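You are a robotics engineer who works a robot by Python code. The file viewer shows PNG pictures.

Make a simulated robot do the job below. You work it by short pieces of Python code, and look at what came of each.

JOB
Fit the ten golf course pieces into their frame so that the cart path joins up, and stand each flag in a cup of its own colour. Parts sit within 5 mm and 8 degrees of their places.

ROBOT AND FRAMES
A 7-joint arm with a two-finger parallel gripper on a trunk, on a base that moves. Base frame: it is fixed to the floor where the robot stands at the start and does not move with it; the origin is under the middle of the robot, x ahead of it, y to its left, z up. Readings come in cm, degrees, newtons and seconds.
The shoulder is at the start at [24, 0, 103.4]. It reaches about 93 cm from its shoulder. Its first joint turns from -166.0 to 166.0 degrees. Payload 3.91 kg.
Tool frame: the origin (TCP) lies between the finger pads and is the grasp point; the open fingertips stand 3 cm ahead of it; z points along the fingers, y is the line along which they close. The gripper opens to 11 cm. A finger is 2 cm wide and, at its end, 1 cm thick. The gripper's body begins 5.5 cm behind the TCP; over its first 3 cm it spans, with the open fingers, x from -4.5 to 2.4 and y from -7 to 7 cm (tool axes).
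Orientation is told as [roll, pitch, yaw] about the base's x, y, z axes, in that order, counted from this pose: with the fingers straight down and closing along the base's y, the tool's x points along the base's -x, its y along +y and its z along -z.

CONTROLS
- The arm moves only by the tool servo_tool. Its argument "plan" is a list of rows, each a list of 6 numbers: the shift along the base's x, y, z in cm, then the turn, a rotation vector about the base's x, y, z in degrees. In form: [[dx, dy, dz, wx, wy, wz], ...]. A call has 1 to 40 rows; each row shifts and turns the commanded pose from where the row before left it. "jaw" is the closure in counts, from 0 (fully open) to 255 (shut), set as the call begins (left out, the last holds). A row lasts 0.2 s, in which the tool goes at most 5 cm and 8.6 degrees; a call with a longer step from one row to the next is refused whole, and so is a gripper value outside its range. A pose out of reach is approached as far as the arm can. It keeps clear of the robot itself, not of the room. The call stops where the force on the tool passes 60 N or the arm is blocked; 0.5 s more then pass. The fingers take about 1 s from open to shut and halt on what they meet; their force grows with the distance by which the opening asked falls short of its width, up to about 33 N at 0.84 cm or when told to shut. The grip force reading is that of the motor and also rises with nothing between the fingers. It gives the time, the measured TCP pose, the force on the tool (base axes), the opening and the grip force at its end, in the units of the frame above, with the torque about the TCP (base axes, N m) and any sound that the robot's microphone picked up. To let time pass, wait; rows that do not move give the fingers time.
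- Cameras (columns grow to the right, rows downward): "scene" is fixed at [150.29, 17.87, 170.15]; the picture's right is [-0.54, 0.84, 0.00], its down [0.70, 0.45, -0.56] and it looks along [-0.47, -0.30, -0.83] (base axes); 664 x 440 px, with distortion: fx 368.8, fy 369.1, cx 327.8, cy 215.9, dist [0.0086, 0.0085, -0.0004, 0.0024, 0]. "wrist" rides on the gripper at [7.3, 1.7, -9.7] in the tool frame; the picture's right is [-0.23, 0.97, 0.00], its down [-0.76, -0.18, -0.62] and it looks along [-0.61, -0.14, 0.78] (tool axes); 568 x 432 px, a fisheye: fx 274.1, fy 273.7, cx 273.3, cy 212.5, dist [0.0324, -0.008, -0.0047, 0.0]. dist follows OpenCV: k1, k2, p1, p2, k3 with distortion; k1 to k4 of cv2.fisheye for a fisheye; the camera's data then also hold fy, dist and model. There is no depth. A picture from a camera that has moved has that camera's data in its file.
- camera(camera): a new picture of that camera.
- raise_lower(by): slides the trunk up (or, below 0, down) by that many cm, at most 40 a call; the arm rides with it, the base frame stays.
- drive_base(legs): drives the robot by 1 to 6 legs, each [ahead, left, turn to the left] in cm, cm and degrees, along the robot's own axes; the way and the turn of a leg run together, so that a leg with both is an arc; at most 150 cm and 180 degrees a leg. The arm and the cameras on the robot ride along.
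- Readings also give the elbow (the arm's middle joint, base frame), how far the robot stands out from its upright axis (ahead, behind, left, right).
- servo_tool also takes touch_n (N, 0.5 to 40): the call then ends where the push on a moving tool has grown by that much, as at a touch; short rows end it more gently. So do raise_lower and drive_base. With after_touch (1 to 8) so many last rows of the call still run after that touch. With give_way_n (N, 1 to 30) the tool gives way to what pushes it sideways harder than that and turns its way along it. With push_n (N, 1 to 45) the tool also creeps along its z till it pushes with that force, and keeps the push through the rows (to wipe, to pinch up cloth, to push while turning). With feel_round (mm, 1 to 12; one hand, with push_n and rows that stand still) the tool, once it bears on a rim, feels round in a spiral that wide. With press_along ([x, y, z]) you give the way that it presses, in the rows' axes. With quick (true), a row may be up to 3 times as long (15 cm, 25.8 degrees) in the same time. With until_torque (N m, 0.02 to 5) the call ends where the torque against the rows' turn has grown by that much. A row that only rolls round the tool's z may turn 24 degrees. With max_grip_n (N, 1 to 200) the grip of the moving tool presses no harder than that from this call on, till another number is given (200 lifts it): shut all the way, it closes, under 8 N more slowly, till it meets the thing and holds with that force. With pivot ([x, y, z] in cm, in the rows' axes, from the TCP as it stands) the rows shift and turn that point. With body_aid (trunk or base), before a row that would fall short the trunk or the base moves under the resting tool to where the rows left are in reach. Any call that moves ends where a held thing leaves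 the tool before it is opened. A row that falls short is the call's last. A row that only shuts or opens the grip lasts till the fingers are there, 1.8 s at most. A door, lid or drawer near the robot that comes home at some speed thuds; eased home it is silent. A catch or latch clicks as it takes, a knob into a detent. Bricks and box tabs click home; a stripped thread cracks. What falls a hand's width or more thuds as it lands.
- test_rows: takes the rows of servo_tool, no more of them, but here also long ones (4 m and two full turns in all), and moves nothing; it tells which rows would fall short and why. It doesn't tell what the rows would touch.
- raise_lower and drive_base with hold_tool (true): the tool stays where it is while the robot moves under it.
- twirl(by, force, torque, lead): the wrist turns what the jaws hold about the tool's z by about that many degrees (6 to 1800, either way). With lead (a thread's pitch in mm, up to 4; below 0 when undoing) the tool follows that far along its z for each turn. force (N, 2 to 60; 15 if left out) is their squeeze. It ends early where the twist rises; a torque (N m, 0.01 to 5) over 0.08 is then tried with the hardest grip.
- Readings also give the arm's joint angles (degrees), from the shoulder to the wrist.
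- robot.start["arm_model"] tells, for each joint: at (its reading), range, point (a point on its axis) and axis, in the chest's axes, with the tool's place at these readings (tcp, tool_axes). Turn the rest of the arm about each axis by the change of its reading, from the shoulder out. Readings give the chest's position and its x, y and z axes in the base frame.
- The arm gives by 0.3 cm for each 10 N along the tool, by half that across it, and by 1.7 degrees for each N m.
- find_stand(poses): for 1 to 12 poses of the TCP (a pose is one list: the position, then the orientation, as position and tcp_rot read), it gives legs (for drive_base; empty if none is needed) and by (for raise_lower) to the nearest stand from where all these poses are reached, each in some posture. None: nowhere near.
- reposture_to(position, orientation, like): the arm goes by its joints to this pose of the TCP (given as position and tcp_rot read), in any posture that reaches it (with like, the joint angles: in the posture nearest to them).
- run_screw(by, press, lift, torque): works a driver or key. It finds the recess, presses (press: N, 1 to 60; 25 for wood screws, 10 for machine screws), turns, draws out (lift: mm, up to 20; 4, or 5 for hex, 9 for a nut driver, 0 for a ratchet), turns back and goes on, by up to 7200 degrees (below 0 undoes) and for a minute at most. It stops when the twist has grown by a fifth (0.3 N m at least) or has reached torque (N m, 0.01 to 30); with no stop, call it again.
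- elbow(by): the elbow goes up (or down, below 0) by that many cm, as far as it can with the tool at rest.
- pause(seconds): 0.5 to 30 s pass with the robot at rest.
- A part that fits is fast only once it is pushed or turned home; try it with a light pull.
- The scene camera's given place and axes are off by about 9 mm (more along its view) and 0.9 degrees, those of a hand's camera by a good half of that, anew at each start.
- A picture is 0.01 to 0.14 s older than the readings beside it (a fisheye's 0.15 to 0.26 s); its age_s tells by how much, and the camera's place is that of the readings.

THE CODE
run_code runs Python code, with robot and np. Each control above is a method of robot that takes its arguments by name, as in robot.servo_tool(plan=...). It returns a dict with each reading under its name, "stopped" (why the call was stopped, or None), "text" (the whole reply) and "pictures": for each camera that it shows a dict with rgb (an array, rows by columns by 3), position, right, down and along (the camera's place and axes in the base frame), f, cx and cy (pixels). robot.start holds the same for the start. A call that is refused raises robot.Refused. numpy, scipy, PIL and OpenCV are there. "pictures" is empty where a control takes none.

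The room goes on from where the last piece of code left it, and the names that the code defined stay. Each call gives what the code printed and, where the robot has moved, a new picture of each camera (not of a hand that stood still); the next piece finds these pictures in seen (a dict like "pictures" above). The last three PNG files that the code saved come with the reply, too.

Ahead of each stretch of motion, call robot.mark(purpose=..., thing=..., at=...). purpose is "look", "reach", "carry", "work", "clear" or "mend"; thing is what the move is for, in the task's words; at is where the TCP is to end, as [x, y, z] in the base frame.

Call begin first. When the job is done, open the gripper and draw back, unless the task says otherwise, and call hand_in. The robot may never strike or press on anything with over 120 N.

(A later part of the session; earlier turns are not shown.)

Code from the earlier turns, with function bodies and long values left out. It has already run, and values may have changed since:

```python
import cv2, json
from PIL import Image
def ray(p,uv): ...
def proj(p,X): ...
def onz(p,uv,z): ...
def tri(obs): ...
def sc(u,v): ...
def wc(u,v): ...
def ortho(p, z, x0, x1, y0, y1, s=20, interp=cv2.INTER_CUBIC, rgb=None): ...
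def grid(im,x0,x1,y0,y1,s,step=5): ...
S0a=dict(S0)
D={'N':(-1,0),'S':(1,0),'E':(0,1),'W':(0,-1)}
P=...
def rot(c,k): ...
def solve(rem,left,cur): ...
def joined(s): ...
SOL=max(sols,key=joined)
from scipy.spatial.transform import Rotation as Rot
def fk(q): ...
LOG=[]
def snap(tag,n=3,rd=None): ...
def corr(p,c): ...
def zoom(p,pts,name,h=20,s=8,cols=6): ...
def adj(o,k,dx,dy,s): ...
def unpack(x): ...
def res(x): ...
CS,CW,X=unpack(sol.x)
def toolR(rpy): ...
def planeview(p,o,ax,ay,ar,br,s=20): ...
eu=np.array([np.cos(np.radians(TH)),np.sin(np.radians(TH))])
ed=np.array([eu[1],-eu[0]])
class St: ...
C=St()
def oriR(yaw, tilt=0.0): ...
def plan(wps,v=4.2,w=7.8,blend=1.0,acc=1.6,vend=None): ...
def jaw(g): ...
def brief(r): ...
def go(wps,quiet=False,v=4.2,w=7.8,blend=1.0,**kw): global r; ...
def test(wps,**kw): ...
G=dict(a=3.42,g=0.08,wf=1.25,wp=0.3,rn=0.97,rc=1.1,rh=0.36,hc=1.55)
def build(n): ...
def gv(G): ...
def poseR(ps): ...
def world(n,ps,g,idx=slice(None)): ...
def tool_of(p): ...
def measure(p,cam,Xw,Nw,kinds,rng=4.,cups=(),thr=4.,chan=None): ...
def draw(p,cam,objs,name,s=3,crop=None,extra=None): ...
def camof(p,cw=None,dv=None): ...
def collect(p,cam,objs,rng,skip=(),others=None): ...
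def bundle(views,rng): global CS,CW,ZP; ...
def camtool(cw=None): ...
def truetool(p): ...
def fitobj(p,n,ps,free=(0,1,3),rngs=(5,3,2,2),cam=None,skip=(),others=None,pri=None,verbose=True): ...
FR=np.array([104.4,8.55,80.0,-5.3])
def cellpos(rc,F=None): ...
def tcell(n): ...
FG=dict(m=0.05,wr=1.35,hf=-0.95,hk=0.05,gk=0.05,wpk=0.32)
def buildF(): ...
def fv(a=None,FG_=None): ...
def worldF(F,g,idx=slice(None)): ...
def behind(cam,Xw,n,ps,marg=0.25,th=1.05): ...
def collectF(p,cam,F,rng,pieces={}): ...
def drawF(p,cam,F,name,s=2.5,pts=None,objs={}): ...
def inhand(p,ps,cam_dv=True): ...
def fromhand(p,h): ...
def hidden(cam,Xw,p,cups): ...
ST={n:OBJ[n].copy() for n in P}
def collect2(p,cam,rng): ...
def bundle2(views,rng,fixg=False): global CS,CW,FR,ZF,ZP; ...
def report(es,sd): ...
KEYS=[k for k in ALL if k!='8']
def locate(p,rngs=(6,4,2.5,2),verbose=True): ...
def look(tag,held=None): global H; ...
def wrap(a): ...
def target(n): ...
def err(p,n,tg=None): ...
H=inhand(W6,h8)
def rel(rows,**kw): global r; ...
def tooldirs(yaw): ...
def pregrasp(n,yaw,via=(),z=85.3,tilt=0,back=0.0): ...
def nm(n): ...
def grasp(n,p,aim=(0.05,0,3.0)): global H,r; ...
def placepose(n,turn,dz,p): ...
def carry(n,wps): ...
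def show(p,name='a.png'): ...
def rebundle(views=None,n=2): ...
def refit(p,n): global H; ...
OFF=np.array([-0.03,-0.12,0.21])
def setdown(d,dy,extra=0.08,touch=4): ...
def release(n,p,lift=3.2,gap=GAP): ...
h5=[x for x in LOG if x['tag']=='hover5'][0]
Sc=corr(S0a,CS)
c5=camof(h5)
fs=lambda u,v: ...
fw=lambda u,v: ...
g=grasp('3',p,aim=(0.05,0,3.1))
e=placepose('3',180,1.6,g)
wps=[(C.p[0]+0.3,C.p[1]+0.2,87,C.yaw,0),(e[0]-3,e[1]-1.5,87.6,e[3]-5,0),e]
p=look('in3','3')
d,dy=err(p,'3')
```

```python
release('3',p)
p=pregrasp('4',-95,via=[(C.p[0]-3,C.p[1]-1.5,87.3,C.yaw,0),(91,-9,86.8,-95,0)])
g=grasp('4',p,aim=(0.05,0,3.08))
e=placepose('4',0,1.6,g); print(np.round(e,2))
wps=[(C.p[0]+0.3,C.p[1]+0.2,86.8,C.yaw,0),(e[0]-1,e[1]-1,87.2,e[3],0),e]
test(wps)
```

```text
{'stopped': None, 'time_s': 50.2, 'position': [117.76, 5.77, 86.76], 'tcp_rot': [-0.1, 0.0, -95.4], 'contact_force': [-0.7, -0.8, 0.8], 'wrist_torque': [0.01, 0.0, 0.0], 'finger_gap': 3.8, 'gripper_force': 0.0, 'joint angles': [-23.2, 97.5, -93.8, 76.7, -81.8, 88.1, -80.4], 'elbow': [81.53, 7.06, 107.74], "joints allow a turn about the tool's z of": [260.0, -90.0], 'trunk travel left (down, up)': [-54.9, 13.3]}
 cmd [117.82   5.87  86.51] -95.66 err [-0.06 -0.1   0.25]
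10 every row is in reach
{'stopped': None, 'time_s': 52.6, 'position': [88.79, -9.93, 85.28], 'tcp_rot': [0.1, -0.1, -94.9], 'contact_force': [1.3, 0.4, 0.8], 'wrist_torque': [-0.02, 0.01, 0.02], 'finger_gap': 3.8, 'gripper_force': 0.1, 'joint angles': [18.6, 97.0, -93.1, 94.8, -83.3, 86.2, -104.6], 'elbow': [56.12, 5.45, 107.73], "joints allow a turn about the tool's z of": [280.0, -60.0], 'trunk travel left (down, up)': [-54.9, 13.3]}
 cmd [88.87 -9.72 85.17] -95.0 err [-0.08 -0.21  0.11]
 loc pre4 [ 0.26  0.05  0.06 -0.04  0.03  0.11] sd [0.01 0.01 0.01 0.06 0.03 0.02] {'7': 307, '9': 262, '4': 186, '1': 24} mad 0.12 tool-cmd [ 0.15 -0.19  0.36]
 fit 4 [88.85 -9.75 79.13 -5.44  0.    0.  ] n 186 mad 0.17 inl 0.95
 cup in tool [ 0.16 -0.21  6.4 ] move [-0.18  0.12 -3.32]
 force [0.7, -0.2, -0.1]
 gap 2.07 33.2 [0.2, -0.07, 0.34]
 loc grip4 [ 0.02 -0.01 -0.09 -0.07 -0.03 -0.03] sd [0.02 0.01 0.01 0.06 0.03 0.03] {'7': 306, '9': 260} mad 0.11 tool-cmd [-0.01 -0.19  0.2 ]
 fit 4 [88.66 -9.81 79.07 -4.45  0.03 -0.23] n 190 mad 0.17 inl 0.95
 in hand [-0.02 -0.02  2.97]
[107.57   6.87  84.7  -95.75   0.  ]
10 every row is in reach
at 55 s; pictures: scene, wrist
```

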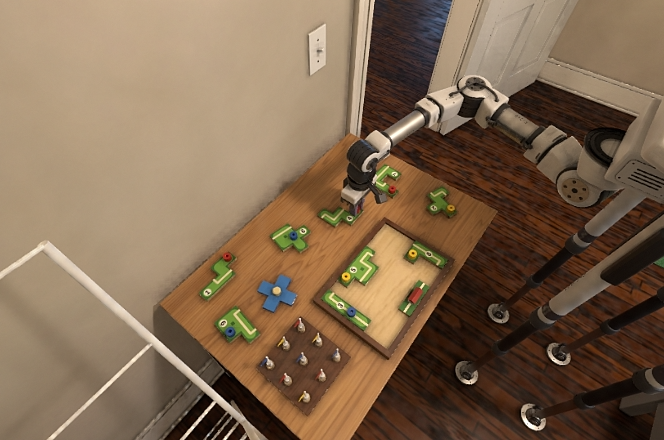

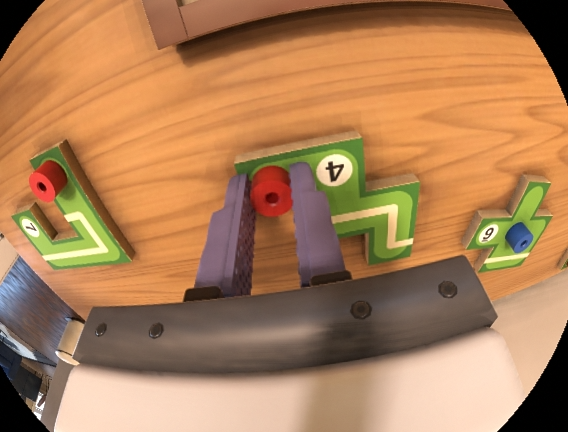

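```python
def clearance(n,wps,**kw):
    rows,_=plan(wps,**kw); p=C.p+OFF; R=C.R; worst=(9,None)
    cc=(np.array(P[n]['cells'])-P[n]['cup'])*G['a']
    obst=[(k,ST[k][:2],1.12,ST[k][2]+1.5) for k in KEYS]+[('house',cellpos((4+t,5)),1.3,83.0) for t in(-.4,0,.4)]
    obst+=[('flag',np.array([127.54,-2.66])+5.5*i*eu-5.5*j*ed+k*eu,0.9,86.6) for i in range(3) for j in range(3) for k in(0,1.3)]
    for row in rows:
        for s in range(5):
            p=p+np.array(row[:3])/5; R=Rot.from_rotvec(np.radians(row[3:])/5).as_matrix()@R
            o=p+R@H[0]; Rp=R@H[1]
            for k,c,rad,top in obst:
                q=(np.r_[c,o[2]]-o)@Rp; dh=np.linalg.norm(np.maximum(abs(q[:2]-cc)-1.65,0),axis=1).min()-rad
                dd=max(dh,o[2]-1.0-top)
                if dd<worst[0]: worst=(round(dd,2),k,p.round(1))
    print(' clearance',worst)
wps=[(C.p[0]+0.2,C.p[1]+0.2,87.3,C.yaw,0),(e[0]-0.3,e[1]-0.3,87.8,e[3],0),e]
clearance('4',wps)
p=carry('4',wps); rebundle(); refit(p,'4'); d,dy=err(p,'4'); show(p)
def status():
    for k in ST:
        if len(k)>1: print(k,(ST[k]-target(k[0]))[:2].round(2),round(wrap(ST[k][3]-target(k[0])[3]),2),end=' | ')
    print()
status()
```

```text
clearance (np.float64(0.42), '5f', array([107.4,   6.6,  86. ]))
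{'stopped': None, 'time_s': 57.3, 'position': [107.46, 6.91, 84.94], 'tcp_rot': [-0.1, 0.0, -95.4], 'contact_force': [0.2, -0.2, 0.0], 'wrist_torque': [-0.06, 0.02, 0.02], 'finger_gap': 2.07, 'gripper_force': 33.1, 'joint angles': [-6.6, 98.3, -94.3, 99.6, -82.6, 84.5, -74.4], 'elbow': [71.49, 4.05, 108.52], "joints allow a turn about the tool's z of": [250.0, -90.0], 'trunk travel left (down, up)': [-54.9, 13.3]}
 cmd [107.57   6.87  84.7 ] -95.75398701540655 err [-0.11  0.04  0.24]
 loc hover4 [ 0.14  0.04 -0.2  -0.05  0.07 -0.06] sd [0.01 0.01 0.   0.03 0.02 0.02] {'7': 67, '2': 24, '6': 91, 'P': 28, '8f': 112, '5f': 17, '3f': 119, 'F': 169} mad 0.14 tool-cmd [-0.04 -0.11  0.2 ]
 fit 4 [107.49   6.73  81.9   -5.03  -0.2    0.05] n 182 mad 0.19 inl 0.93
 in hand [-0.03 -0.02  3.  ]
mad [(1457, 0.12), (269, 0.12), (505, 0.13), (1033, 0.1), (469, 0.13), (418, 0.13), (228, 0.13), (494, 0.1), (473, 0.11), (456, 0.1), (361, 0.15), (103, 0.15), (289, 0.1), (250, 0.07), (249, 0.08), (247, 0.07), (880, 0.12), (607, 0.13), (492, 0.12), (438, 0.11), (780, 0.11), (565, 0.1), (627, 0.13)]
CW [ 0.04 -0.44 -0.17 -0.08  0.09  0.23] sd [0.02 0.02 0.01 0.02 0.03 0.03] ZP 79.15 ZF 80.37
FR [104.24   8.73  80.12  -5.2 ] [0.02 0.02 0.02 0.04] {'m': 0.062, 'wr': 1.385, 'hf': -0.752, 'hk': 0.242, 'gk': 0.05, 'wpk': 0.307} [0.01 0.02 0.02 0.02 0.   0.01]
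{'a': 3.402, 'g': 0.055, 'wf': 1.256, 'wp': 0.318, 'rn': 0.989, 'rc': 1.112, 'rh': 0.36, 'hc': 1.453}
 fit 4 [107.46   6.73  81.94  -5.01  -0.16   0.06] n 182 mad 0.19 inl 0.93
 to go: d [ 0.01 -0.   -1.57] turn -0.19 worst cell 0.02 lowest cell -0.00
8f [-0.02 -0.02] 0.18 | 5f [0.03 0.05] 0.04 | 3f [-0.   -0.06] 0.35 |
at 57 s; pictures: scene, wrist, a.png
```

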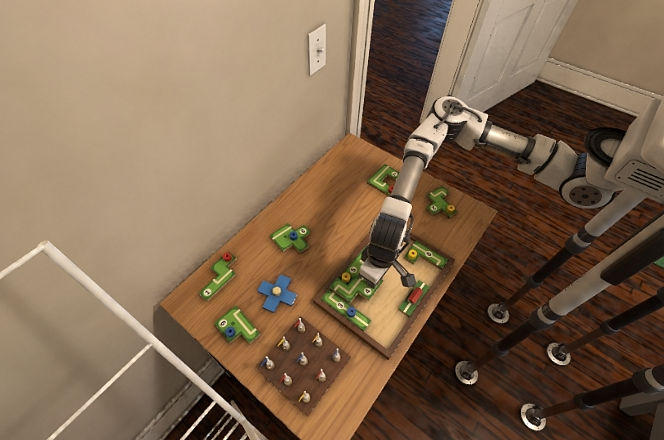

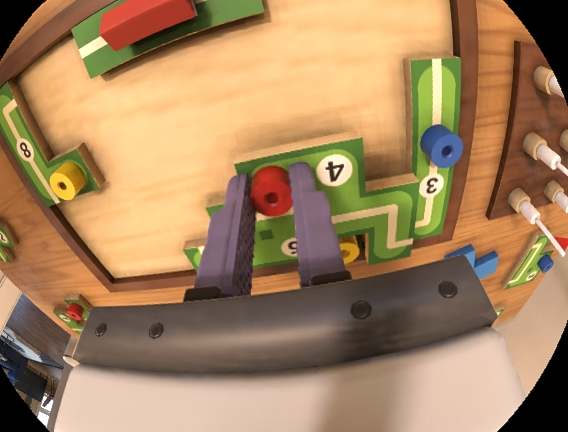

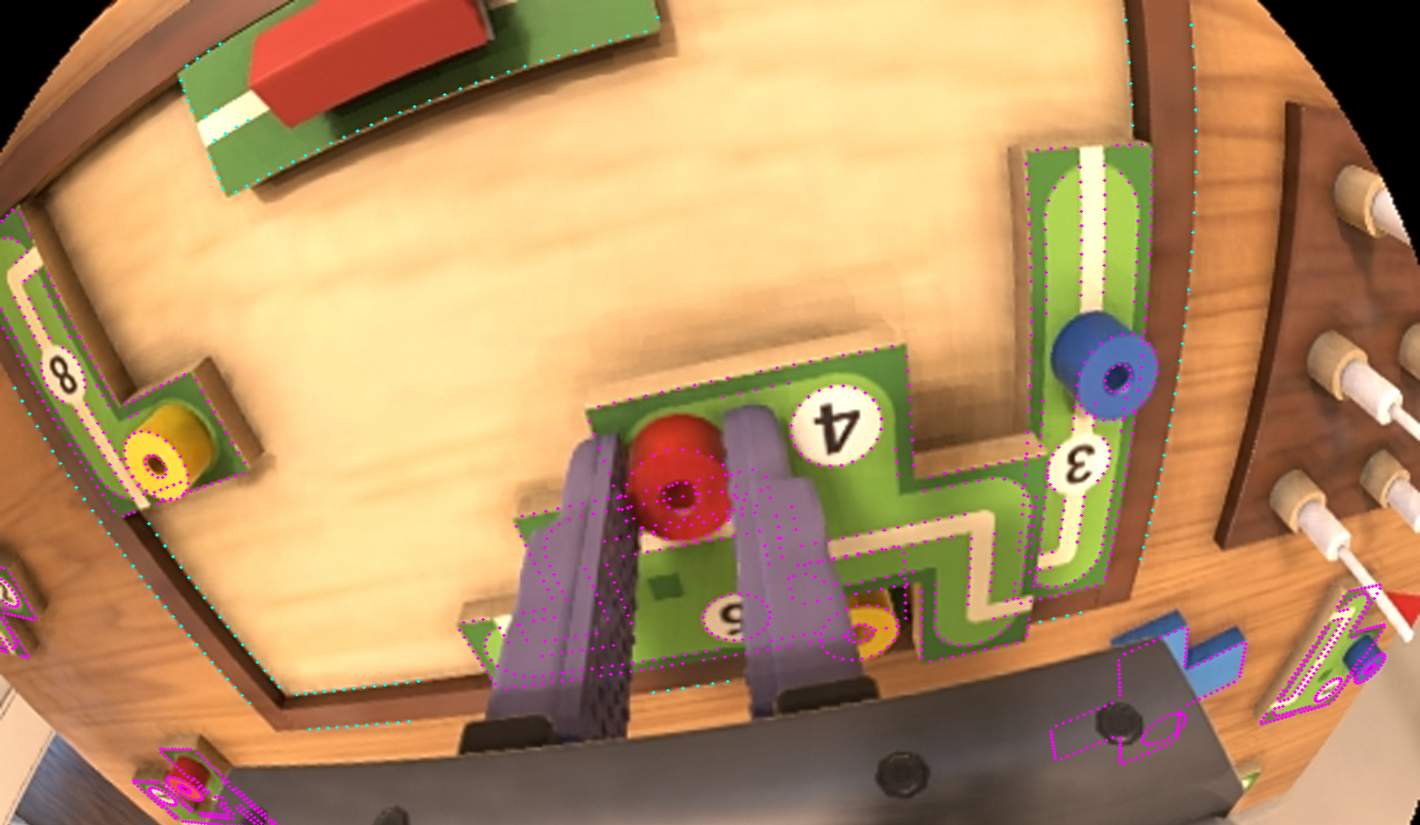

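```python
setdown(d+[0.03,0.05,0],dy*0.5,extra=0.03)
p=look('in4','4'); d,dy=err(p,'4')
```

```text
{'stopped': None, 'time_s': 58.6, 'position': [107.46, 6.77, 83.28], 'tcp_rot': [0.0, -0.1, -95.8], 'contact_force': [0.5, 0.8, 0.0], 'wrist_torque': [0.06, 0.02, 0.03], 'finger_gap': 2.07, 'gripper_force': 33.4, 'joint angles': [-6.8, 97.2, -95.7, 99.7, -83.9, 83.4, -73.6], 'elbow': [71.61, 3.59, 107.73], "joints allow a turn about the tool's z of": [250.0, -90.0], 'trunk travel left (down, up)': [-54.9, 13.3]}
 cmd [107.61   6.92  83.1 ] -95.85 err [-0.15 -0.15  0.18]
 loc in4 [0.12 0.06 0.11 0.08 0.05 0.03] sd [0.01 0.01 0.   0.03 0.02 0.02] {'7': 63, '6': 76, 'P': 26, '8f': 88, '5f': 27, '3f': 141, 'F': 141} mad 0.12 tool-cmd [-0.12 -0.17  0.33]
 fit 4 [107.49   6.71  80.44  -5.63  -0.52   0.45] n 188 mad 0.2 inl 0.94
 in hand [-0.04  0.01  2.99]
 to go: d [-0.01  0.02 -0.06] turn 0.43 worst cell 0.08 lowest cell -0.03
at 59 s; pictures: scene, wrist
```

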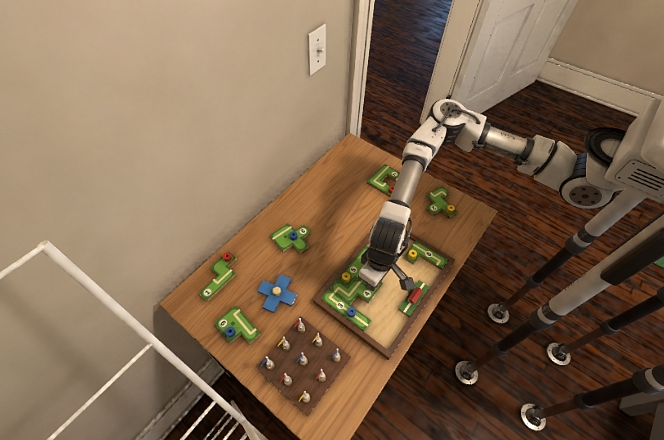

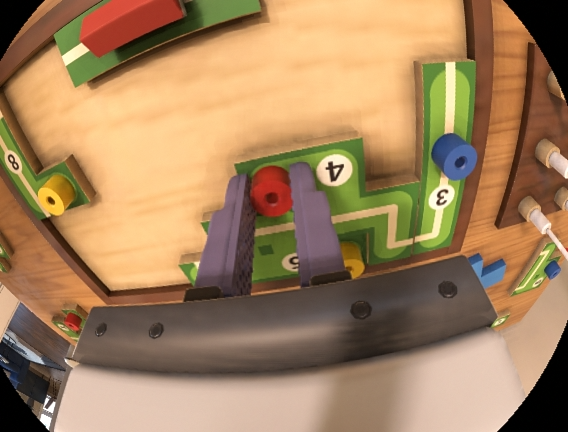

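```python
release('4',p)
OFF=np.array([-0.05,-0.16,0.24])
p=pregrasp('7',-96.5,via=[(C.p[0]-3,C.p[1]-1,87.3,C.yaw,0),(78,-3.6,86.8,-96.5,0)])
g=grasp('7',p,aim=(0.05,0,3.08))
e=placepose('7',-90,1.6,g); print(np.round(e,2))
wps=[(C.p[0]+0.2,C.p[1]+0.1,87.0,C.yaw-2,0),(e[0]-0.4,e[1]-0.3,87.6,e[3]+1.5,0),e]
test(wps); clearance('7',wps)
```

```text
{'stopped': None, 'time_s': 60.3, 'position': [107.55, 6.78, 86.48], 'tcp_rot': [0.1, -0.1, -95.8], 'contact_force': [0.2, 0.4, 0.1], 'wrist_torque': [-0.01, 0.0, 0.01], 'finger_gap': 3.8, 'gripper_force': 0.1, 'joint angles': [-6.5, 99.0, -92.4, 99.4, -81.7, 86.3, -73.9], 'elbow': [71.44, 3.92, 108.79], "joints allow a turn about the tool's z of": [250.0, -90.0], 'trunk travel left (down, up)': [-54.9, 13.3]}
 cmd [107.61   6.92  86.3 ] -95.85 err [-0.06 -0.14  0.18]
10 every row is in reach
{'stopped': None, 'time_s': 62.6, 'position': [75.46, -4.35, 85.36], 'tcp_rot': [0.2, -0.2, -96.2], 'contact_force': [-0.2, 0.7, 0.2], 'wrist_torque': [-0.02, 0.02, 0.04], 'finger_gap': 3.8, 'gripper_force': 0.0, 'joint angles': [41.6, 97.4, -90.9, 114.9, -83.7, 85.8, -105.9], 'elbow': [43.7, 12.06, 108.11], "joints allow a turn about the tool's z of": [280.0, -60.0], 'trunk travel left (down, up)': [-54.9, 13.3]}
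 cmd [75.73 -4.25 85.16] -96.5 err [-0.27 -0.1   0.2 ]
 loc pre7 [ 0.2  -0.04  0.01  0.02 -0.11 -0.06] sd [0.01 0.01 0.01 0.05 0.04 0.02] {'7': 229, '2': 74, '9': 120, 'F': 14} mad 0.16 tool-cmd [-0.03 -0.14  0.4 ]
 fit 7 [75.7  -4.31 79.15 -6.53  0.    0.  ] n 228 mad 0.2 inl 0.96
 cup in tool [ 0.09 -0.03  6.41] move [-0.02  0.04 -3.33]
 force [0.4, -0.5, 0.9]
 gap 2.09 32.6 [0.12, -0.13, 0.14]
 loc grip7 [ 0.04  0.09 -0.04  0.02  0.02  0.02] sd [0.04 0.02 0.04 0.09 0.09 0.07] {'2': 45, '9': 13} mad 0.1 tool-cmd [-0.13 -0.16  0.23]
 fit 7 [75.55 -4.28 79.13 -6.04 -0.15  0.08] n 126 mad 0.11 inl 0.93
 in hand [ 0.1  -0.04  2.92]
[  96.65    1.01   84.65 -185.66    0.  ]
15 every row is in reach
 clearance (np.float64(0.6), '8f', array([96.6,  0.9, 84.9]))
at 65 s; pictures: scene, wrist
```

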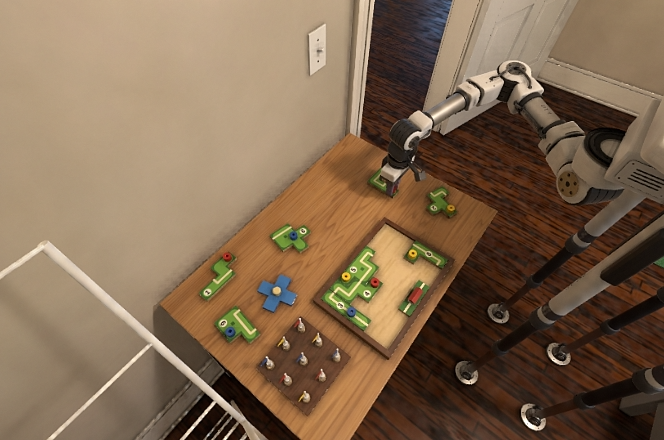

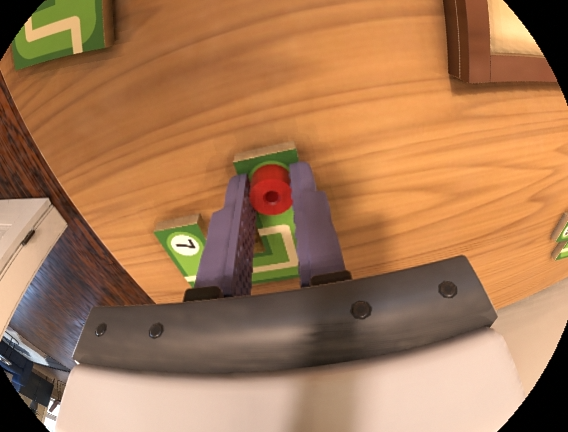

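```python
p=carry('7',wps); rebundle(); refit(p,'7'); d,dy=err(p,'7'); show(p); status()
```

```text
{'stopped': None, 'time_s': 68.2, 'position': [96.47, 0.94, 84.77], 'tcp_rot': [0.0, -0.2, 174.7], 'contact_force': [0.2, 0.0, -0.7], 'wrist_torque': [0.01, -0.02, 0.0], 'finger_gap': 2.09, 'gripper_force': 33.1, 'joint angles': [10.6, 103.3, -96.9, 107.2, -79.3, 79.8, 4.8], 'elbow': [61.34, 4.64, 111.15], "joints allow a turn about the tool's z of": [170.0, -170.0], 'trunk travel left (down, up)': [-54.9, 13.3]}
 cmd [96.65  1.01 84.65] -185.661531709055 err [-0.18 -0.07  0.12]
 loc hover7 [-0.01 -0.03  0.5   0.11  0.12  0.05] sd [0.01 0.01 0.02 0.06 0.06 0.04] {'8f': 114, '5f': 105, '4f': 35, 'F': 72} mad 0.16 tool-cmd [-0.23 -0.23  0.6 ]
 fit 7 [ 96.48   0.8   82.29 -95.02  -0.46   0.24] n 114 mad 0.11 inl 0.91
 in hand [ 0.08 -0.03  2.96]
mad [(1459, 0.12), (268, 0.12), (506, 0.13), (1034, 0.1), (469, 0.13), (418, 0.12), (228, 0.13), (494, 0.1), (474, 0.11), (456, 0.1), (361, 0.15), (103, 0.16), (292, 0.1), (250, 0.07), (248, 0.08), (246, 0.08), (881, 0.12), (608, 0.13), (492, 0.12), (437, 0.11), (781, 0.11), (565, 0.1), (627, 0.13), (561, 0.12), (437, 0.14), (45, 0.11), (323, 0.13)]
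CW [ 0.05 -0.44 -0.17 -0.09  0.08  0.23] sd [0.02 0.01 0.01 0.02 0.03 0.03] ZP 79.12 ZF 80.33
FR [104.24   8.72  80.09  -5.2 ] [0.02 0.02 0.02 0.04] {'m': 0.048, 'wr': 1.387, 'hf': -0.749, 'hk': 0.249, 'gk': 0.054, 'wpk': 0.308} [0.01 0.02 0.02 0.02 0.   0.01]
{'a': 3.404, 'g': 0.055, 'wf': 1.256, 'wp': 0.316, 'rn': 0.989, 'rc': 1.111, 'rh': 0.363, 'hc': 1.455}
 fit 7 [ 96.45   0.8   82.25 -95.04  -0.37   0.22] n 113 mad 0.11 inl 0.91
 to go: d [ 0.24  0.06 -1.91] turn -0.16 worst cell 0.27 lowest cell 0.00
8f [-0.01 -0.01] 0.18 | 5f [0.01 0.05] -0.04 | 3f [-0.01 -0.05] 0.36 | 4f [-0.03  0.08] -0.19 |
at 68 s; pictures: scene, wrist, a.png
```

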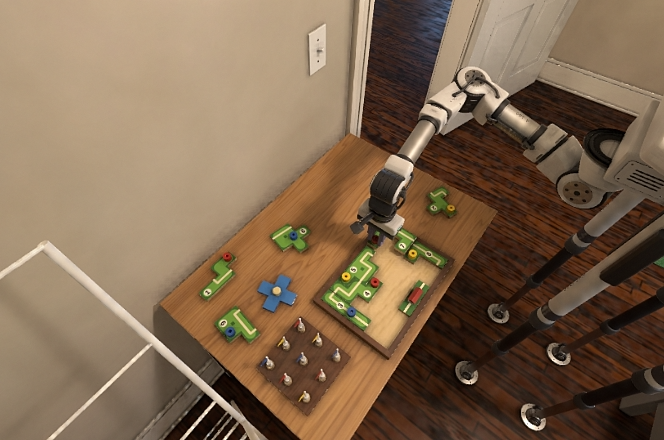

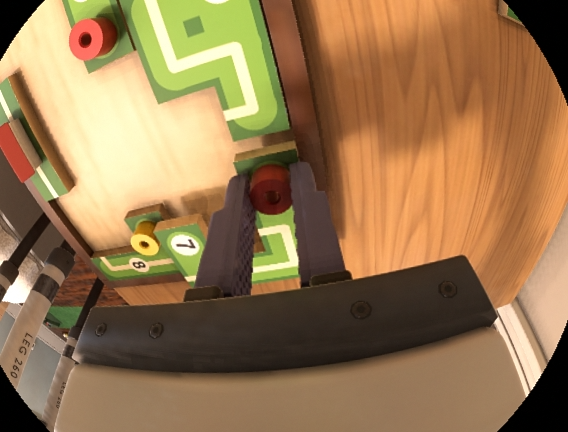

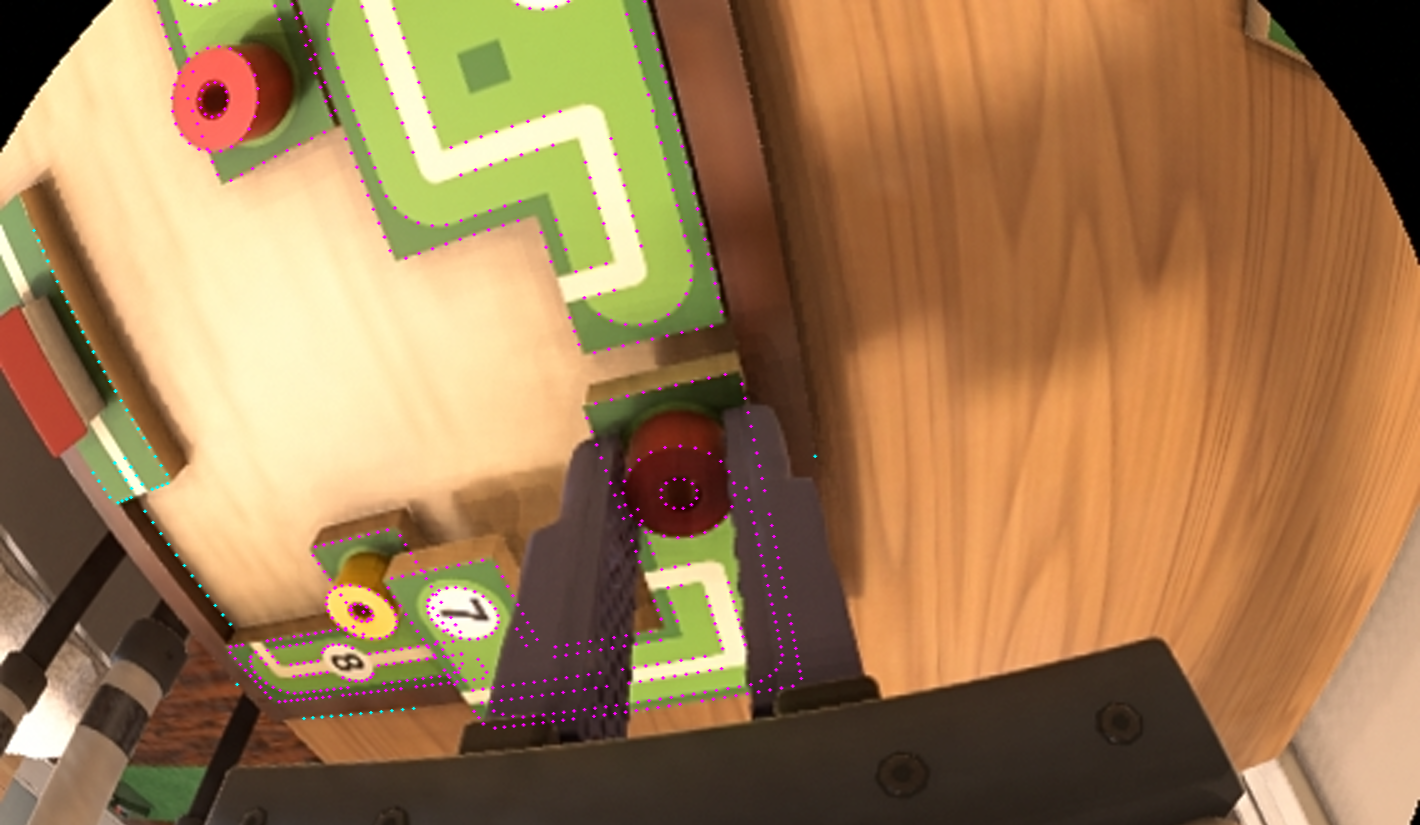

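```python
a=seen['wrist']['rgb'].astype(float); print('diff to later picture',abs(a-p['rgb']).mean(),seen['wrist']['age_s'],p['age_s'])
p2=look('hover7b','7'); err(p2,'7')
r=robot.pause(seconds=0.5); brief(r)
p3=look('hover7c','7'); d,dy=err(p3,'7')
```

```text
diff to later picture 2.531331507563902 0.194 0.194
 loc hover7b [-0.05 -0.02  0.47  0.09  0.04  0.01] sd [0.01 0.01 0.02 0.06 0.05 0.04] {'8f': 113, '5f': 105, '4f': 39, 'F': 72} mad 0.11 tool-cmd [-0.27 -0.22  0.57]
 fit 7 [ 96.45   0.8   82.26 -95.08  -0.39   0.21] n 113 mad 0.1 inl 0.91
 in hand [ 0.08 -0.02  2.97]
 to go: d [ 0.24  0.06 -1.92] turn -0.11 worst cell 0.26 lowest cell 0.00
{'stopped': None, 'time_s': 68.7, 'position': [96.44, 0.94, 84.8], 'tcp_rot': [0.1, -0.2, 174.7], 'contact_force': [-0.3, 0.6, -0.3], 'mean force': [-0.04, -0.18, -0.42], 'wrist_torque': [0.0, 0.0, 0.0], 'finger_gap': 2.09, 'gripper_force': 33.2, 'joint angles': [10.6, 103.3, -96.9, 107.2, -79.2, 79.8, 4.7], 'elbow': [61.34, 4.64, 111.15], 'trunk travel left (down, up)': [-54.9, 13.3]}
 loc hover7c [ 0.01  0.03  0.01  0.02 -0.01  0.09] sd [0.01 0.01 0.02 0.06 0.05 0.04] {'8f': 112, '5f': 105, '4f': 39, 'F': 71} mad 0.11 tool-cmd [-0.23 -0.18  0.15]
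 fit 7 [ 96.49   0.83  81.84 -94.98  -0.25   0.2 ] n 117 mad 0.11 inl 0.91
 in hand [ 0.08 -0.02  2.96]
 to go: d [ 0.19  0.03 -1.51] turn -0.22 worst cell 0.23 lowest cell 0.00
at 69 s; pictures: scene, wrist
```

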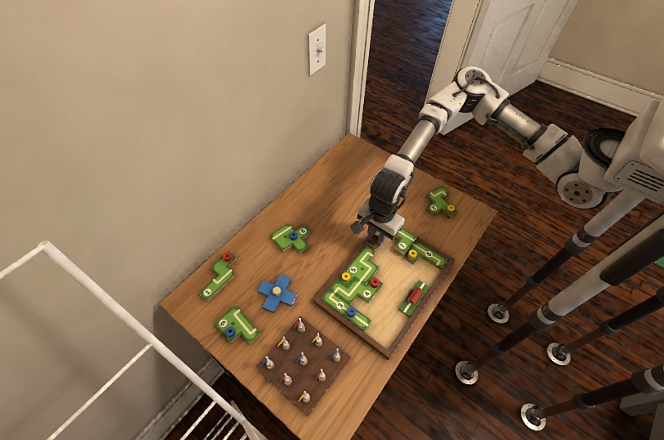

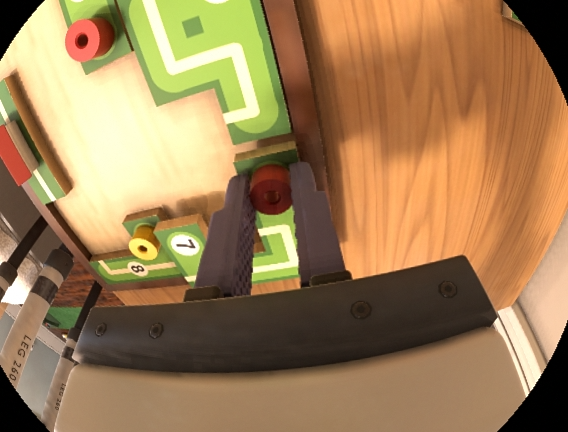

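```python
LOG[:]=[x for x in LOG if x['tag'] not in('hover7','hover7b')]
_look=look
def look(tag,held=None):
    global r
    st=r['stopped']; r=robot.pause(seconds=0.5); r['stopped']=st
    p=_look(tag,held); p['fresh']=True; return p
setdown(d+[0.01,0.01,0],dy*0.3,extra=0.05)
p=look('in7','7'); d,dy=err(p,'7')
```

```text
{'stopped': "stopped in row 4: the force on the tool changed by as much as was asked; the commanded pose now lies on the row's line, as far along as the tool got", 'time_s': 70.0, 'position': [96.67, 0.9, 84.07], 'tcp_rot': [0.1, 0.0, 174.4], 'contact_force': [-0.2, -0.4, -0.1], 'wrist_torque': [0.0, -0.03, -0.03], 'finger_gap': 2.09, 'gripper_force': 32.8, 'joint angles': [10.0, 102.9, -97.6, 106.9, -79.9, 79.3, 5.5], 'elbow': [61.38, 4.62, 110.76], "joints allow a turn about the tool's z of": [170.0, -170.0], 'trunk travel left (down, up)': [-54.7, 13.5], 'stopped in row 4': "the force on the tool changed by as much as was asked; the commanded pose now lies on the row's line, as far along as the tool got"}
 cmd [96.85  1.05 83.1 ] -185.73 err [-0.18 -0.15  0.97]
 loc in7 [ 0.05  0.04 -0.12 -0.06 -0.13 -0.11] sd [0.01 0.01 0.02 0.06 0.05 0.04] {'8f': 109, '5f': 112, '4f': 42, 'F': 70} mad 0.15 tool-cmd [-0.19 -0.17  1.05]
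 fit 7 [ 96.74   0.88  81.18 -95.65  -0.21   0.11] n 111 mad 0.11 inl 0.91
 in hand [ 0.07 -0.02  2.97]
 to go: d [-0.05 -0.02 -0.84] turn 0.45 worst cell 0.13 lowest cell 0.00
at 70 s; pictures: scene, wrist
```

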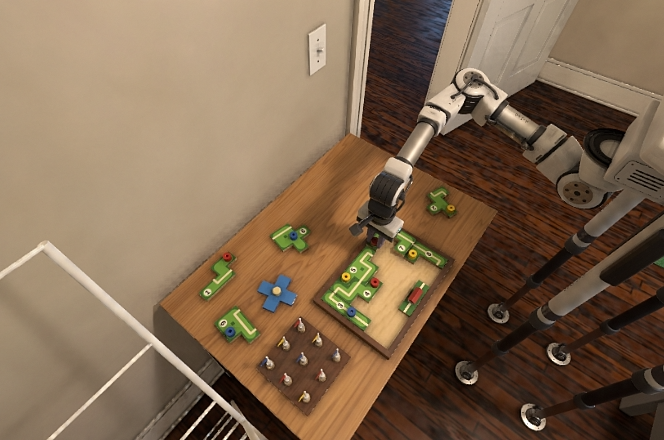

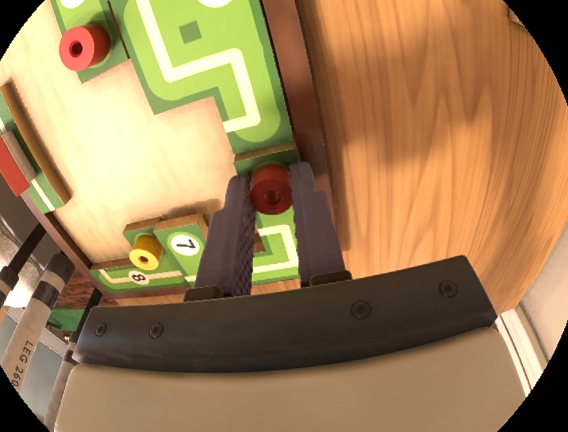

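```python
def gaps(n,ps,top=6):
    """smallest gaps from piece n at ps to neighbours and walls"""
    hw=G['a']/2-0.053; out=[]
    cs=P[n]['cells']; R=poseR(np.r_[ps[:4]])[:2,:2]; RF=poseR(FR)[:2,:2]
    own={}
    for k in KEYS:
        if len(k)>1:
            kk,dr,dc=SOL[k[0]][:3]; Rk=poseR(ST[k])[:2,:2]
            for c in P[k[0]]['cells']:
                a=rot(c,kk); own[(a[0]+dr,a[1]+dc)]=(k,ST[k][:2]+Rk@((np.array(c)-P[k[0]]['cup'])*G['a']),Rk@poseR([0,0,0,-90*kk])[:2,:2])
    for rr in(3,4,5): own[(rr,5)]=('club',cellpos((rr,5)),RF)
    kk,dr,dc=SOL[n][:3]; Rn=R@poseR([0,0,0,-90*kk])[:2,:2]; mine={(rot(c,kk)[0]+dr,rot(c,kk)[1]+dc):ps[:2]+R@((np.array(c)-P[n]['cup'])*G['a']) for c in cs}
    for cell,pos in mine.items():
        for dn,dd in D.items():
            nb=(cell[0]+dd[0],cell[1]+dd[1]); dd=np.array(dd,float); tg=np.array([-dd[1],dd[0]])
            if nb in mine: continue
            if not(0<=nb[0]<9 and 0<=nb[1]<6): k,q,Rq,h='wall',cellpos(nb),RF,G['a']/2-FG['m']
            elif nb in own: k,q,Rq=own[nb]; h=hw
            else: k,q,Rq,h='free',cellpos(nb),RF,hw
            g=min((q-(pos+Rn@(dd*hw+s*tg*hw)))@(Rq@dd)-h for s in(1,-1)); out.append((round(float(g),3),k,cell,dn))
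    return sorted(out)[:top] if top else out
p['held']['7']=p['held']['7']; print(gaps('7',p['held']['7'],8))
Image.fromarray(p['rgb'][90:310,90:350]).resize((1300,1100),Image.LANCZOS).save('a.png')
rebundle(); status(); refit(p,'7'); err(p,'7'); print(gaps('7',p['held']['7'],8))
```

```text
[(-0.013, '8f', (0, 2), 'E'), (-0.01, 'free', (1, 2), 'S'), (0.017, 'free', (0, 1), 'S'), (0.025, '8f', (1, 2), 'E'), (0.043, 'free', (1, 0), 'E'), (0.046, '5f', (2, 0), 'S'), (0.07, 'free', (2, 0), 'E'), (0.112, 'wall', (2, 0), 'W')]
mad [(1458, 0.12), (270, 0.12), (505, 0.13), (1035, 0.1), (469, 0.13), (418, 0.12), (228, 0.13), (494, 0.1), (474, 0.11), (456, 0.1), (361, 0.15), (103, 0.16), (292, 0.1), (250, 0.07), (250, 0.08), (248, 0.08), (882, 0.12), (607, 0.13), (492, 0.12), (437, 0.12), (780, 0.11), (565, 0.1), (627, 0.12), (561, 0.12), (436, 0.14), (45, 0.11), (327, 0.11), (334, 0.12)]
CW [ 0.04 -0.44 -0.17 -0.07  0.09  0.23] sd [0.02 0.01 0.01 0.02 0.03 0.03] ZP 79.14 ZF 80.36
FR [104.23   8.72  80.11  -5.2 ] [0.02 0.02 0.02 0.04] {'m': 0.051, 'wr': 1.383, 'hf': -0.754, 'hk': 0.246, 'gk': 0.052, 'wpk': 0.309} [0.01 0.02 0.02 0.01 0.   0.01]
{'a': 3.404, 'g': 0.055, 'wf': 1.256, 'wp': 0.316, 'rn': 0.989, 'rc': 1.112, 'rh': 0.362, 'hc': 1.456}
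8f [-0.02 -0.01] 0.18 | 5f [0.02 0.04] -0.1 | 3f [-0.01 -0.05] 0.35 | 4f [-0.05  0.07] -0.11 | 
 fit 7 [ 96.74   0.87  81.2  -95.62  -0.28   0.13] n 110 mad 0.1 inl 0.91
 to go: d [-0.06 -0.01 -0.84] turn 0.42 worst cell 0.13 lowest cell 0.00
[(-0.014, 'free', (1, 2), 'S'), (0.002, '8f', (0, 2), 'E'), (0.01, 'free', (0, 1), 'S'), (0.037, '8f', (1, 2), 'E'), (0.051, '5f', (2, 0), 'S'), (0.053, 'free', (1, 0), 'E'), (0.077, 'free', (2, 0), 'E'), (0.109, 'wall', (2, 0), 'W')]
at 70 s; pictures: a.png
```

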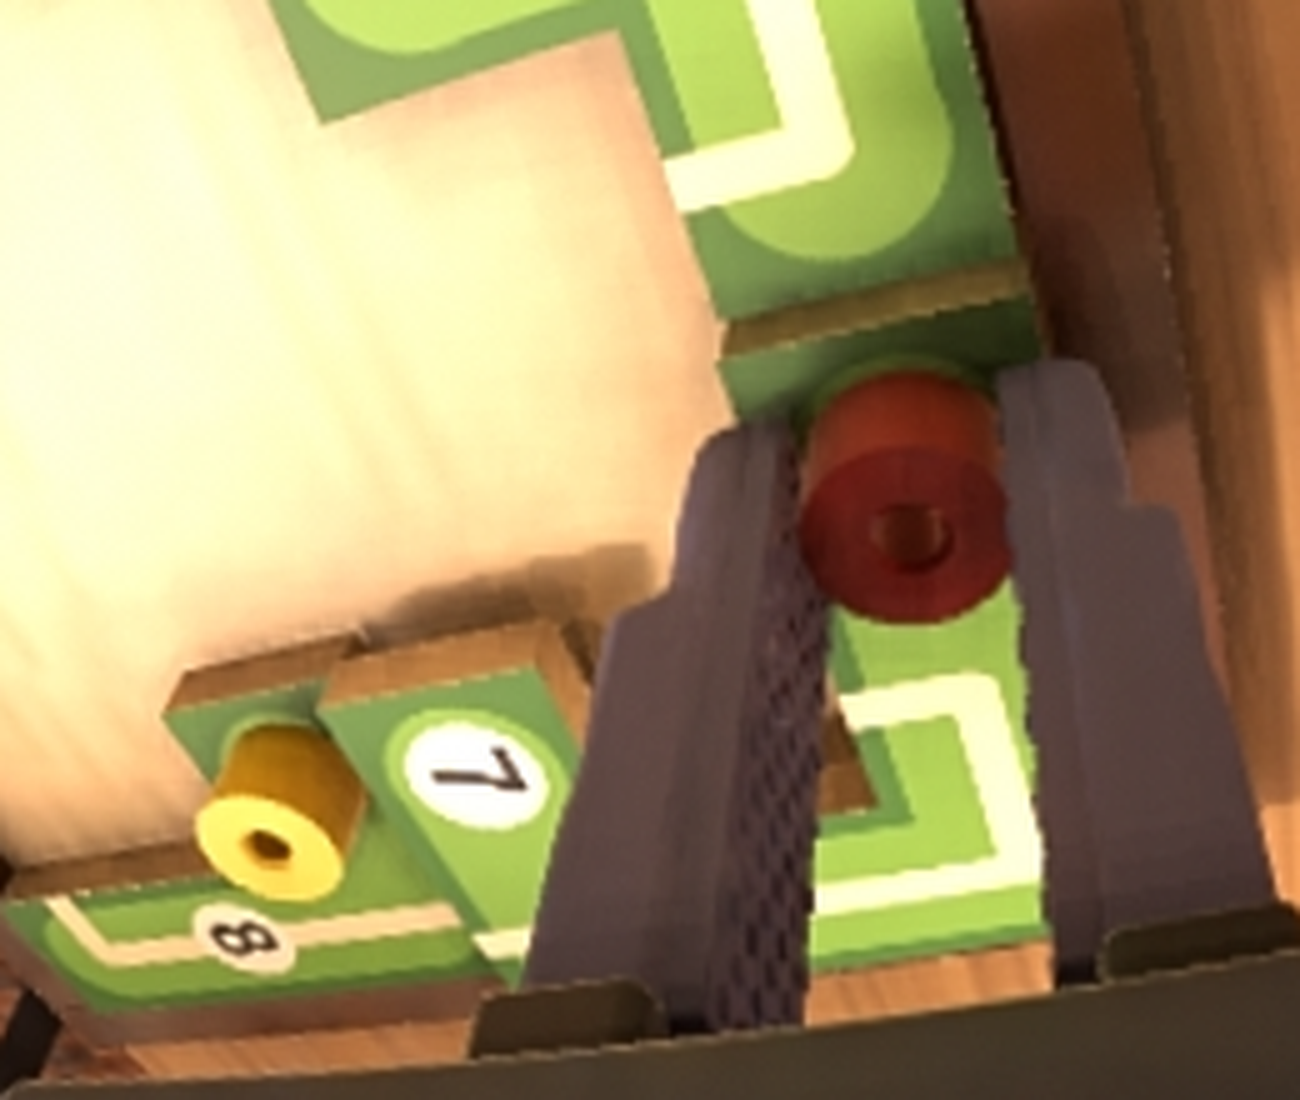

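```python
C.p[2]=83.95
robot.mark(purpose='mend',thing=nm('7'),at=[96.8,1.0,83.1])
rel([[-0.06,-0.01,0.05,0,0,0.5],[0,0,-0.25,0,0,0],[0,0,-0.3,0,0,0],[0,0,-0.25,0,0,0],[0,0,-0.12,0,0,0]],touch_n=4)
p=look('in7b','7'); d,dy=err(p,'7'); print(gaps('7',p['held']['7']))
```

```text
{'stopped': None, 'time_s': 71.9, 'position': [96.73, 0.97, 83.23], 'tcp_rot': [0.2, -0.1, 174.9], 'contact_force': [0.4, -0.5, -1.0], 'wrist_torque': [-0.03, -0.02, -0.03], 'finger_gap': 2.09, 'gripper_force': 33.2, 'joint angles': [10.0, 102.2, -98.5, 107.0, -80.8, 78.6, 5.1], 'elbow': [61.51, 4.49, 110.29], "joints allow a turn about the tool's z of": [170.0, -170.0], 'trunk travel left (down, up)': [-54.7, 13.5]}
 cmd [96.79  1.04 83.08] -185.23 err [-0.06 -0.07  0.15]
 loc in7b [ 0.03  0.01 -0.06  0.01 -0.09 -0.09] sd [0.01 0.01 0.02 0.06 0.05 0.04] {'8f': 115, '5f': 110, '4f': 38, 'F': 57} mad 0.13 tool-cmd [-0.21 -0.23  0.19]
 fit 7 [ 96.62   0.83  80.27 -95.15  -0.26   0.01] n 116 mad 0.13 inl 0.93
 in hand [ 0.04 -0.04  3.  ]
 to go: d [0.05 0.03 0.09] turn -0.04 worst cell 0.07 lowest cell 0.00
[(0.047, 'wall', (0, 2), 'N'), (0.05, 'wall', (0, 1), 'N'), (0.053, 'wall', (0, 0), 'N'), (0.063, 'wall', (0, 0), 'W'), (0.066, 'wall', (1, 0), 'W'), (0.068, 'free', (1, 2), 'W')]
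at 72 s; pictures: scene, wrist
```

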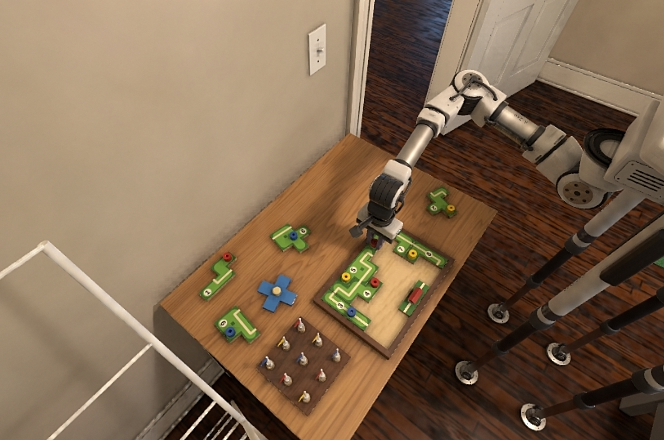

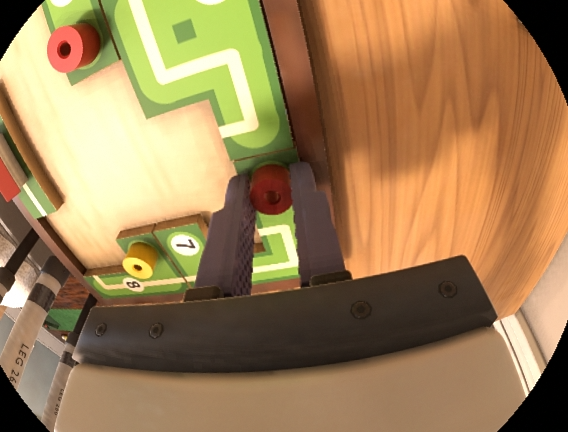

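```python
release('7',p,lift=5)
T={x['tag']:x for x in LOG}
Sc=corr(S0a,CS)
print('bed leg',onz(Sc,[(621,398),(622,409)],0).round(1),onz(camof(T['start']),[wc(1060,128),wc(1058,146)],0).round(1))
def persp(p,dirv,fov=80,size=700):
    cam=camof(p); f=np.array(dirv,float); f/=np.linalg.norm(f); rt=np.cross(f,[0,0,1.]); rt/=np.linalg.norm(rt); dn=np.cross(f,rt)
    t=np.tan(np.radians(fov/2))*np.linspace(-1,1,size); A,B=np.meshgrid(t,t)
    uv=proj(cam,cam['position']+f+A.reshape(-1,1)*rt+B.reshape(-1,1)*dn).astype(np.float32)
    im=cv2.remap(p['rgb'],uv[:,0].reshape(A.shape),uv[:,1].reshape(A.shape),cv2.INTER_CUBIC)
    def pj(X):
        d=np.array(X)-cam['position']; z=d@f; return None if z<1 else tuple(int(v) for v in (np.array([d@rt,d@dn])/z/t[-1]+1)*size/2)
    return im,pj
ims=[]
for tag in('hover5','pre3'):
    im,pj=persp(T[tag],(0.7,0.6,-0.5))
    for z in(0,40,80):
        for an in np.radians(np.arange(0,360,6)):
            q_=pj([127.7+34*np.cos(an),62.5+34*np.sin(an),z])
            if q_: cv2.circle(im,q_,2,(0,255,0) if z==0 else (0,255,255),-1)
    ims.append(im)
Image.fromarray(np.hstack(ims)).save('a.png')
for ps in ([[150,20,90,0,0,-95],[128,0,85,0,0,-95]],[[160,-5,90,0,0,-95]],[[122.6,-29,82,0,0,-95]],[[185,30,95,0,0,-95]]):
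    print(robot.find_stand(poses=ps)['text'].replace('\n',' '))
```

```text
{'stopped': None, 'time_s': 73.7, 'position': [96.63, 1.0, 88.28], 'tcp_rot': [0.3, -0.1, 174.6], 'contact_force': [-0.3, -0.2, 0.7], 'wrist_torque': [0.03, -0.01, 0.01], 'finger_gap': 3.79, 'gripper_force': 0.0, 'joint angles': [11.0, 105.7, -93.7, 106.6, -76.0, 82.2, 4.2], 'elbow': [60.83, 5.18, 112.82], "joints allow a turn about the tool's z of": [170.0, -170.0], 'trunk travel left (down, up)': [-54.7, 13.5]}
 cmd [96.79  1.04 88.08] -185.23 err [-0.16 -0.04  0.2 ]
bed leg [[ 58.4 106.7   0. ]
 [ 62.6 107.6   0. ]] [[ 58.4 106.6   0. ]
 [ 63.5 106.2   0. ]]
legs: [[0.0, 30.0, 0.0]] by: 0.0
legs: [[0.0, 52.5, 0.0]] by: 0.0
legs: [[0.0, 52.5, 0.0]] by: 0.0
legs: [[0.0, 60.0, 0.0]] by: 10.0
at 74 s; pictures: scene, wrist, a.png
```

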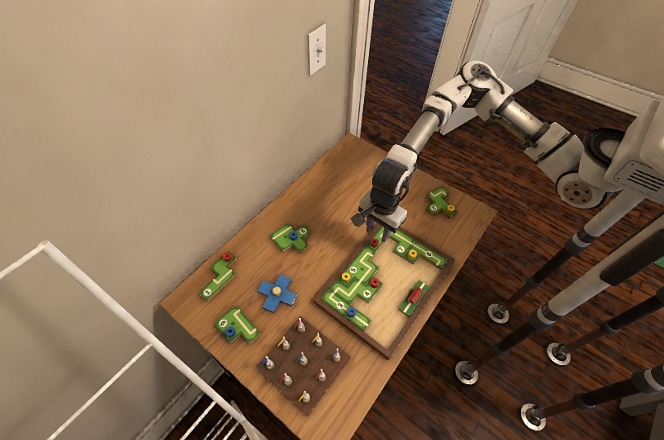

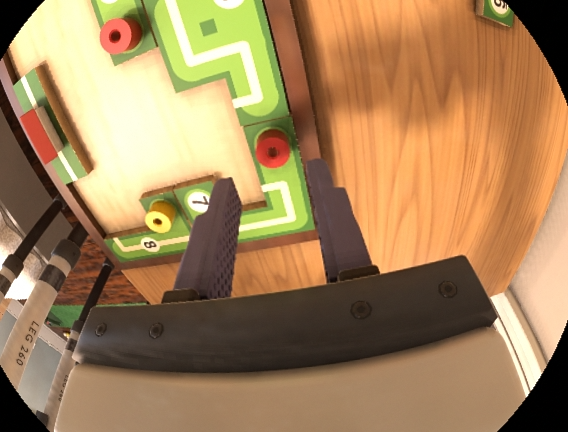

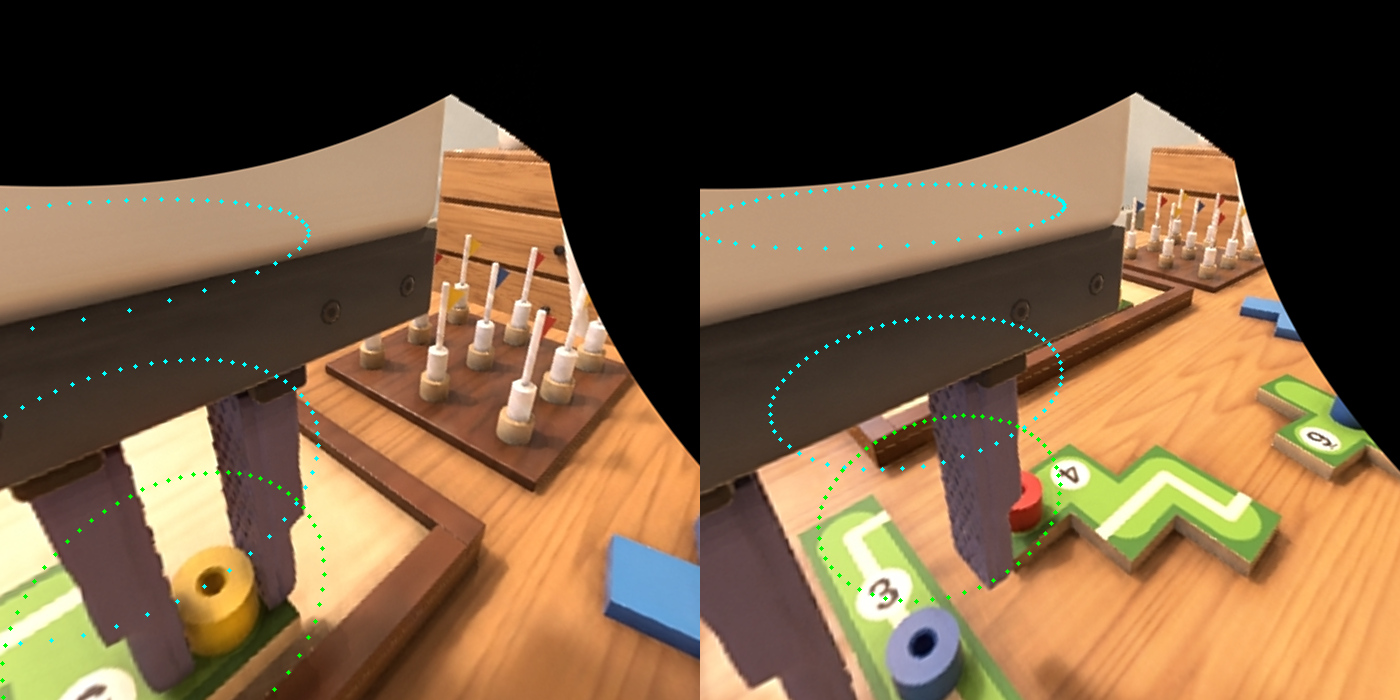

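```python
robot.mark(purpose='reach',thing=nm('9'),at=[float(x) for x in C.p])
r=robot.raise_lower(by=12,hold_tool=True); brief(r)
r=robot.drive_base(legs=[[-3.7,60.5,0]],hold_tool=True); print(r['text'])
p=look('stand2')
```

```text
{'stopped': None, 'time_s': 76.2, 'position': [96.62, 1.06, 88.07], 'tcp_rot': [0.3, -0.2, 174.8], 'contact_force': [0.6, -0.3, 0.4], 'wrist_torque': [-0.01, -0.02, -0.02], 'finger_gap': 3.79, 'gripper_force': 0.1, 'joint angles': [8.5, 97.4, -105.1, 106.3, -87.1, 73.6, 6.4], 'elbow': [61.88, 3.79, 118.82], 'trunk travel left (down, up)': [-66.7, 1.5]}
time_s: 88.6
position: [97.0, 1.06, 88.16]
tcp_rot: [0.2, -0.1, 174.6]
contact_force: [-0.5, 0.3, -0.8]
wrist_torque: [-0.03, 0.0, 0.02]
finger_gap: 3.79
gripper_force: 0.1
joint angles: [84.4, 104.4, -110.9, 107.1, -81.6, 66.1, -71.7]
elbow: [93.25, 34.17, 122.61]
trunk travel left (down, up): [-66.5, 1.8]
robot x, y, heading: [130.52, 61.67, -95.3]
stands out: [68.9, 34.0, 34.0, 41.5]
chest position: [129.13, 47.44, 114.97]
chest axes: [[-0.0942, -0.9956, 0.0001], [0.9956, -0.0942, -0.0004], [0.0004, 0.0001, 1.0]]
 loc stand2 [-0.13  0.03 -0.01 -0.21 -0.07 -0.08] sd [0.01 0.01 0.02 0.05 0.05 0.03] {'8f': 116, '5f': 122, '4f': 46, '7f': 137, 'F': 103} mad 0.2 tool-cmd [-0.01 -0.17  0.21]
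at 89 s; pictures: scene, wrist
```

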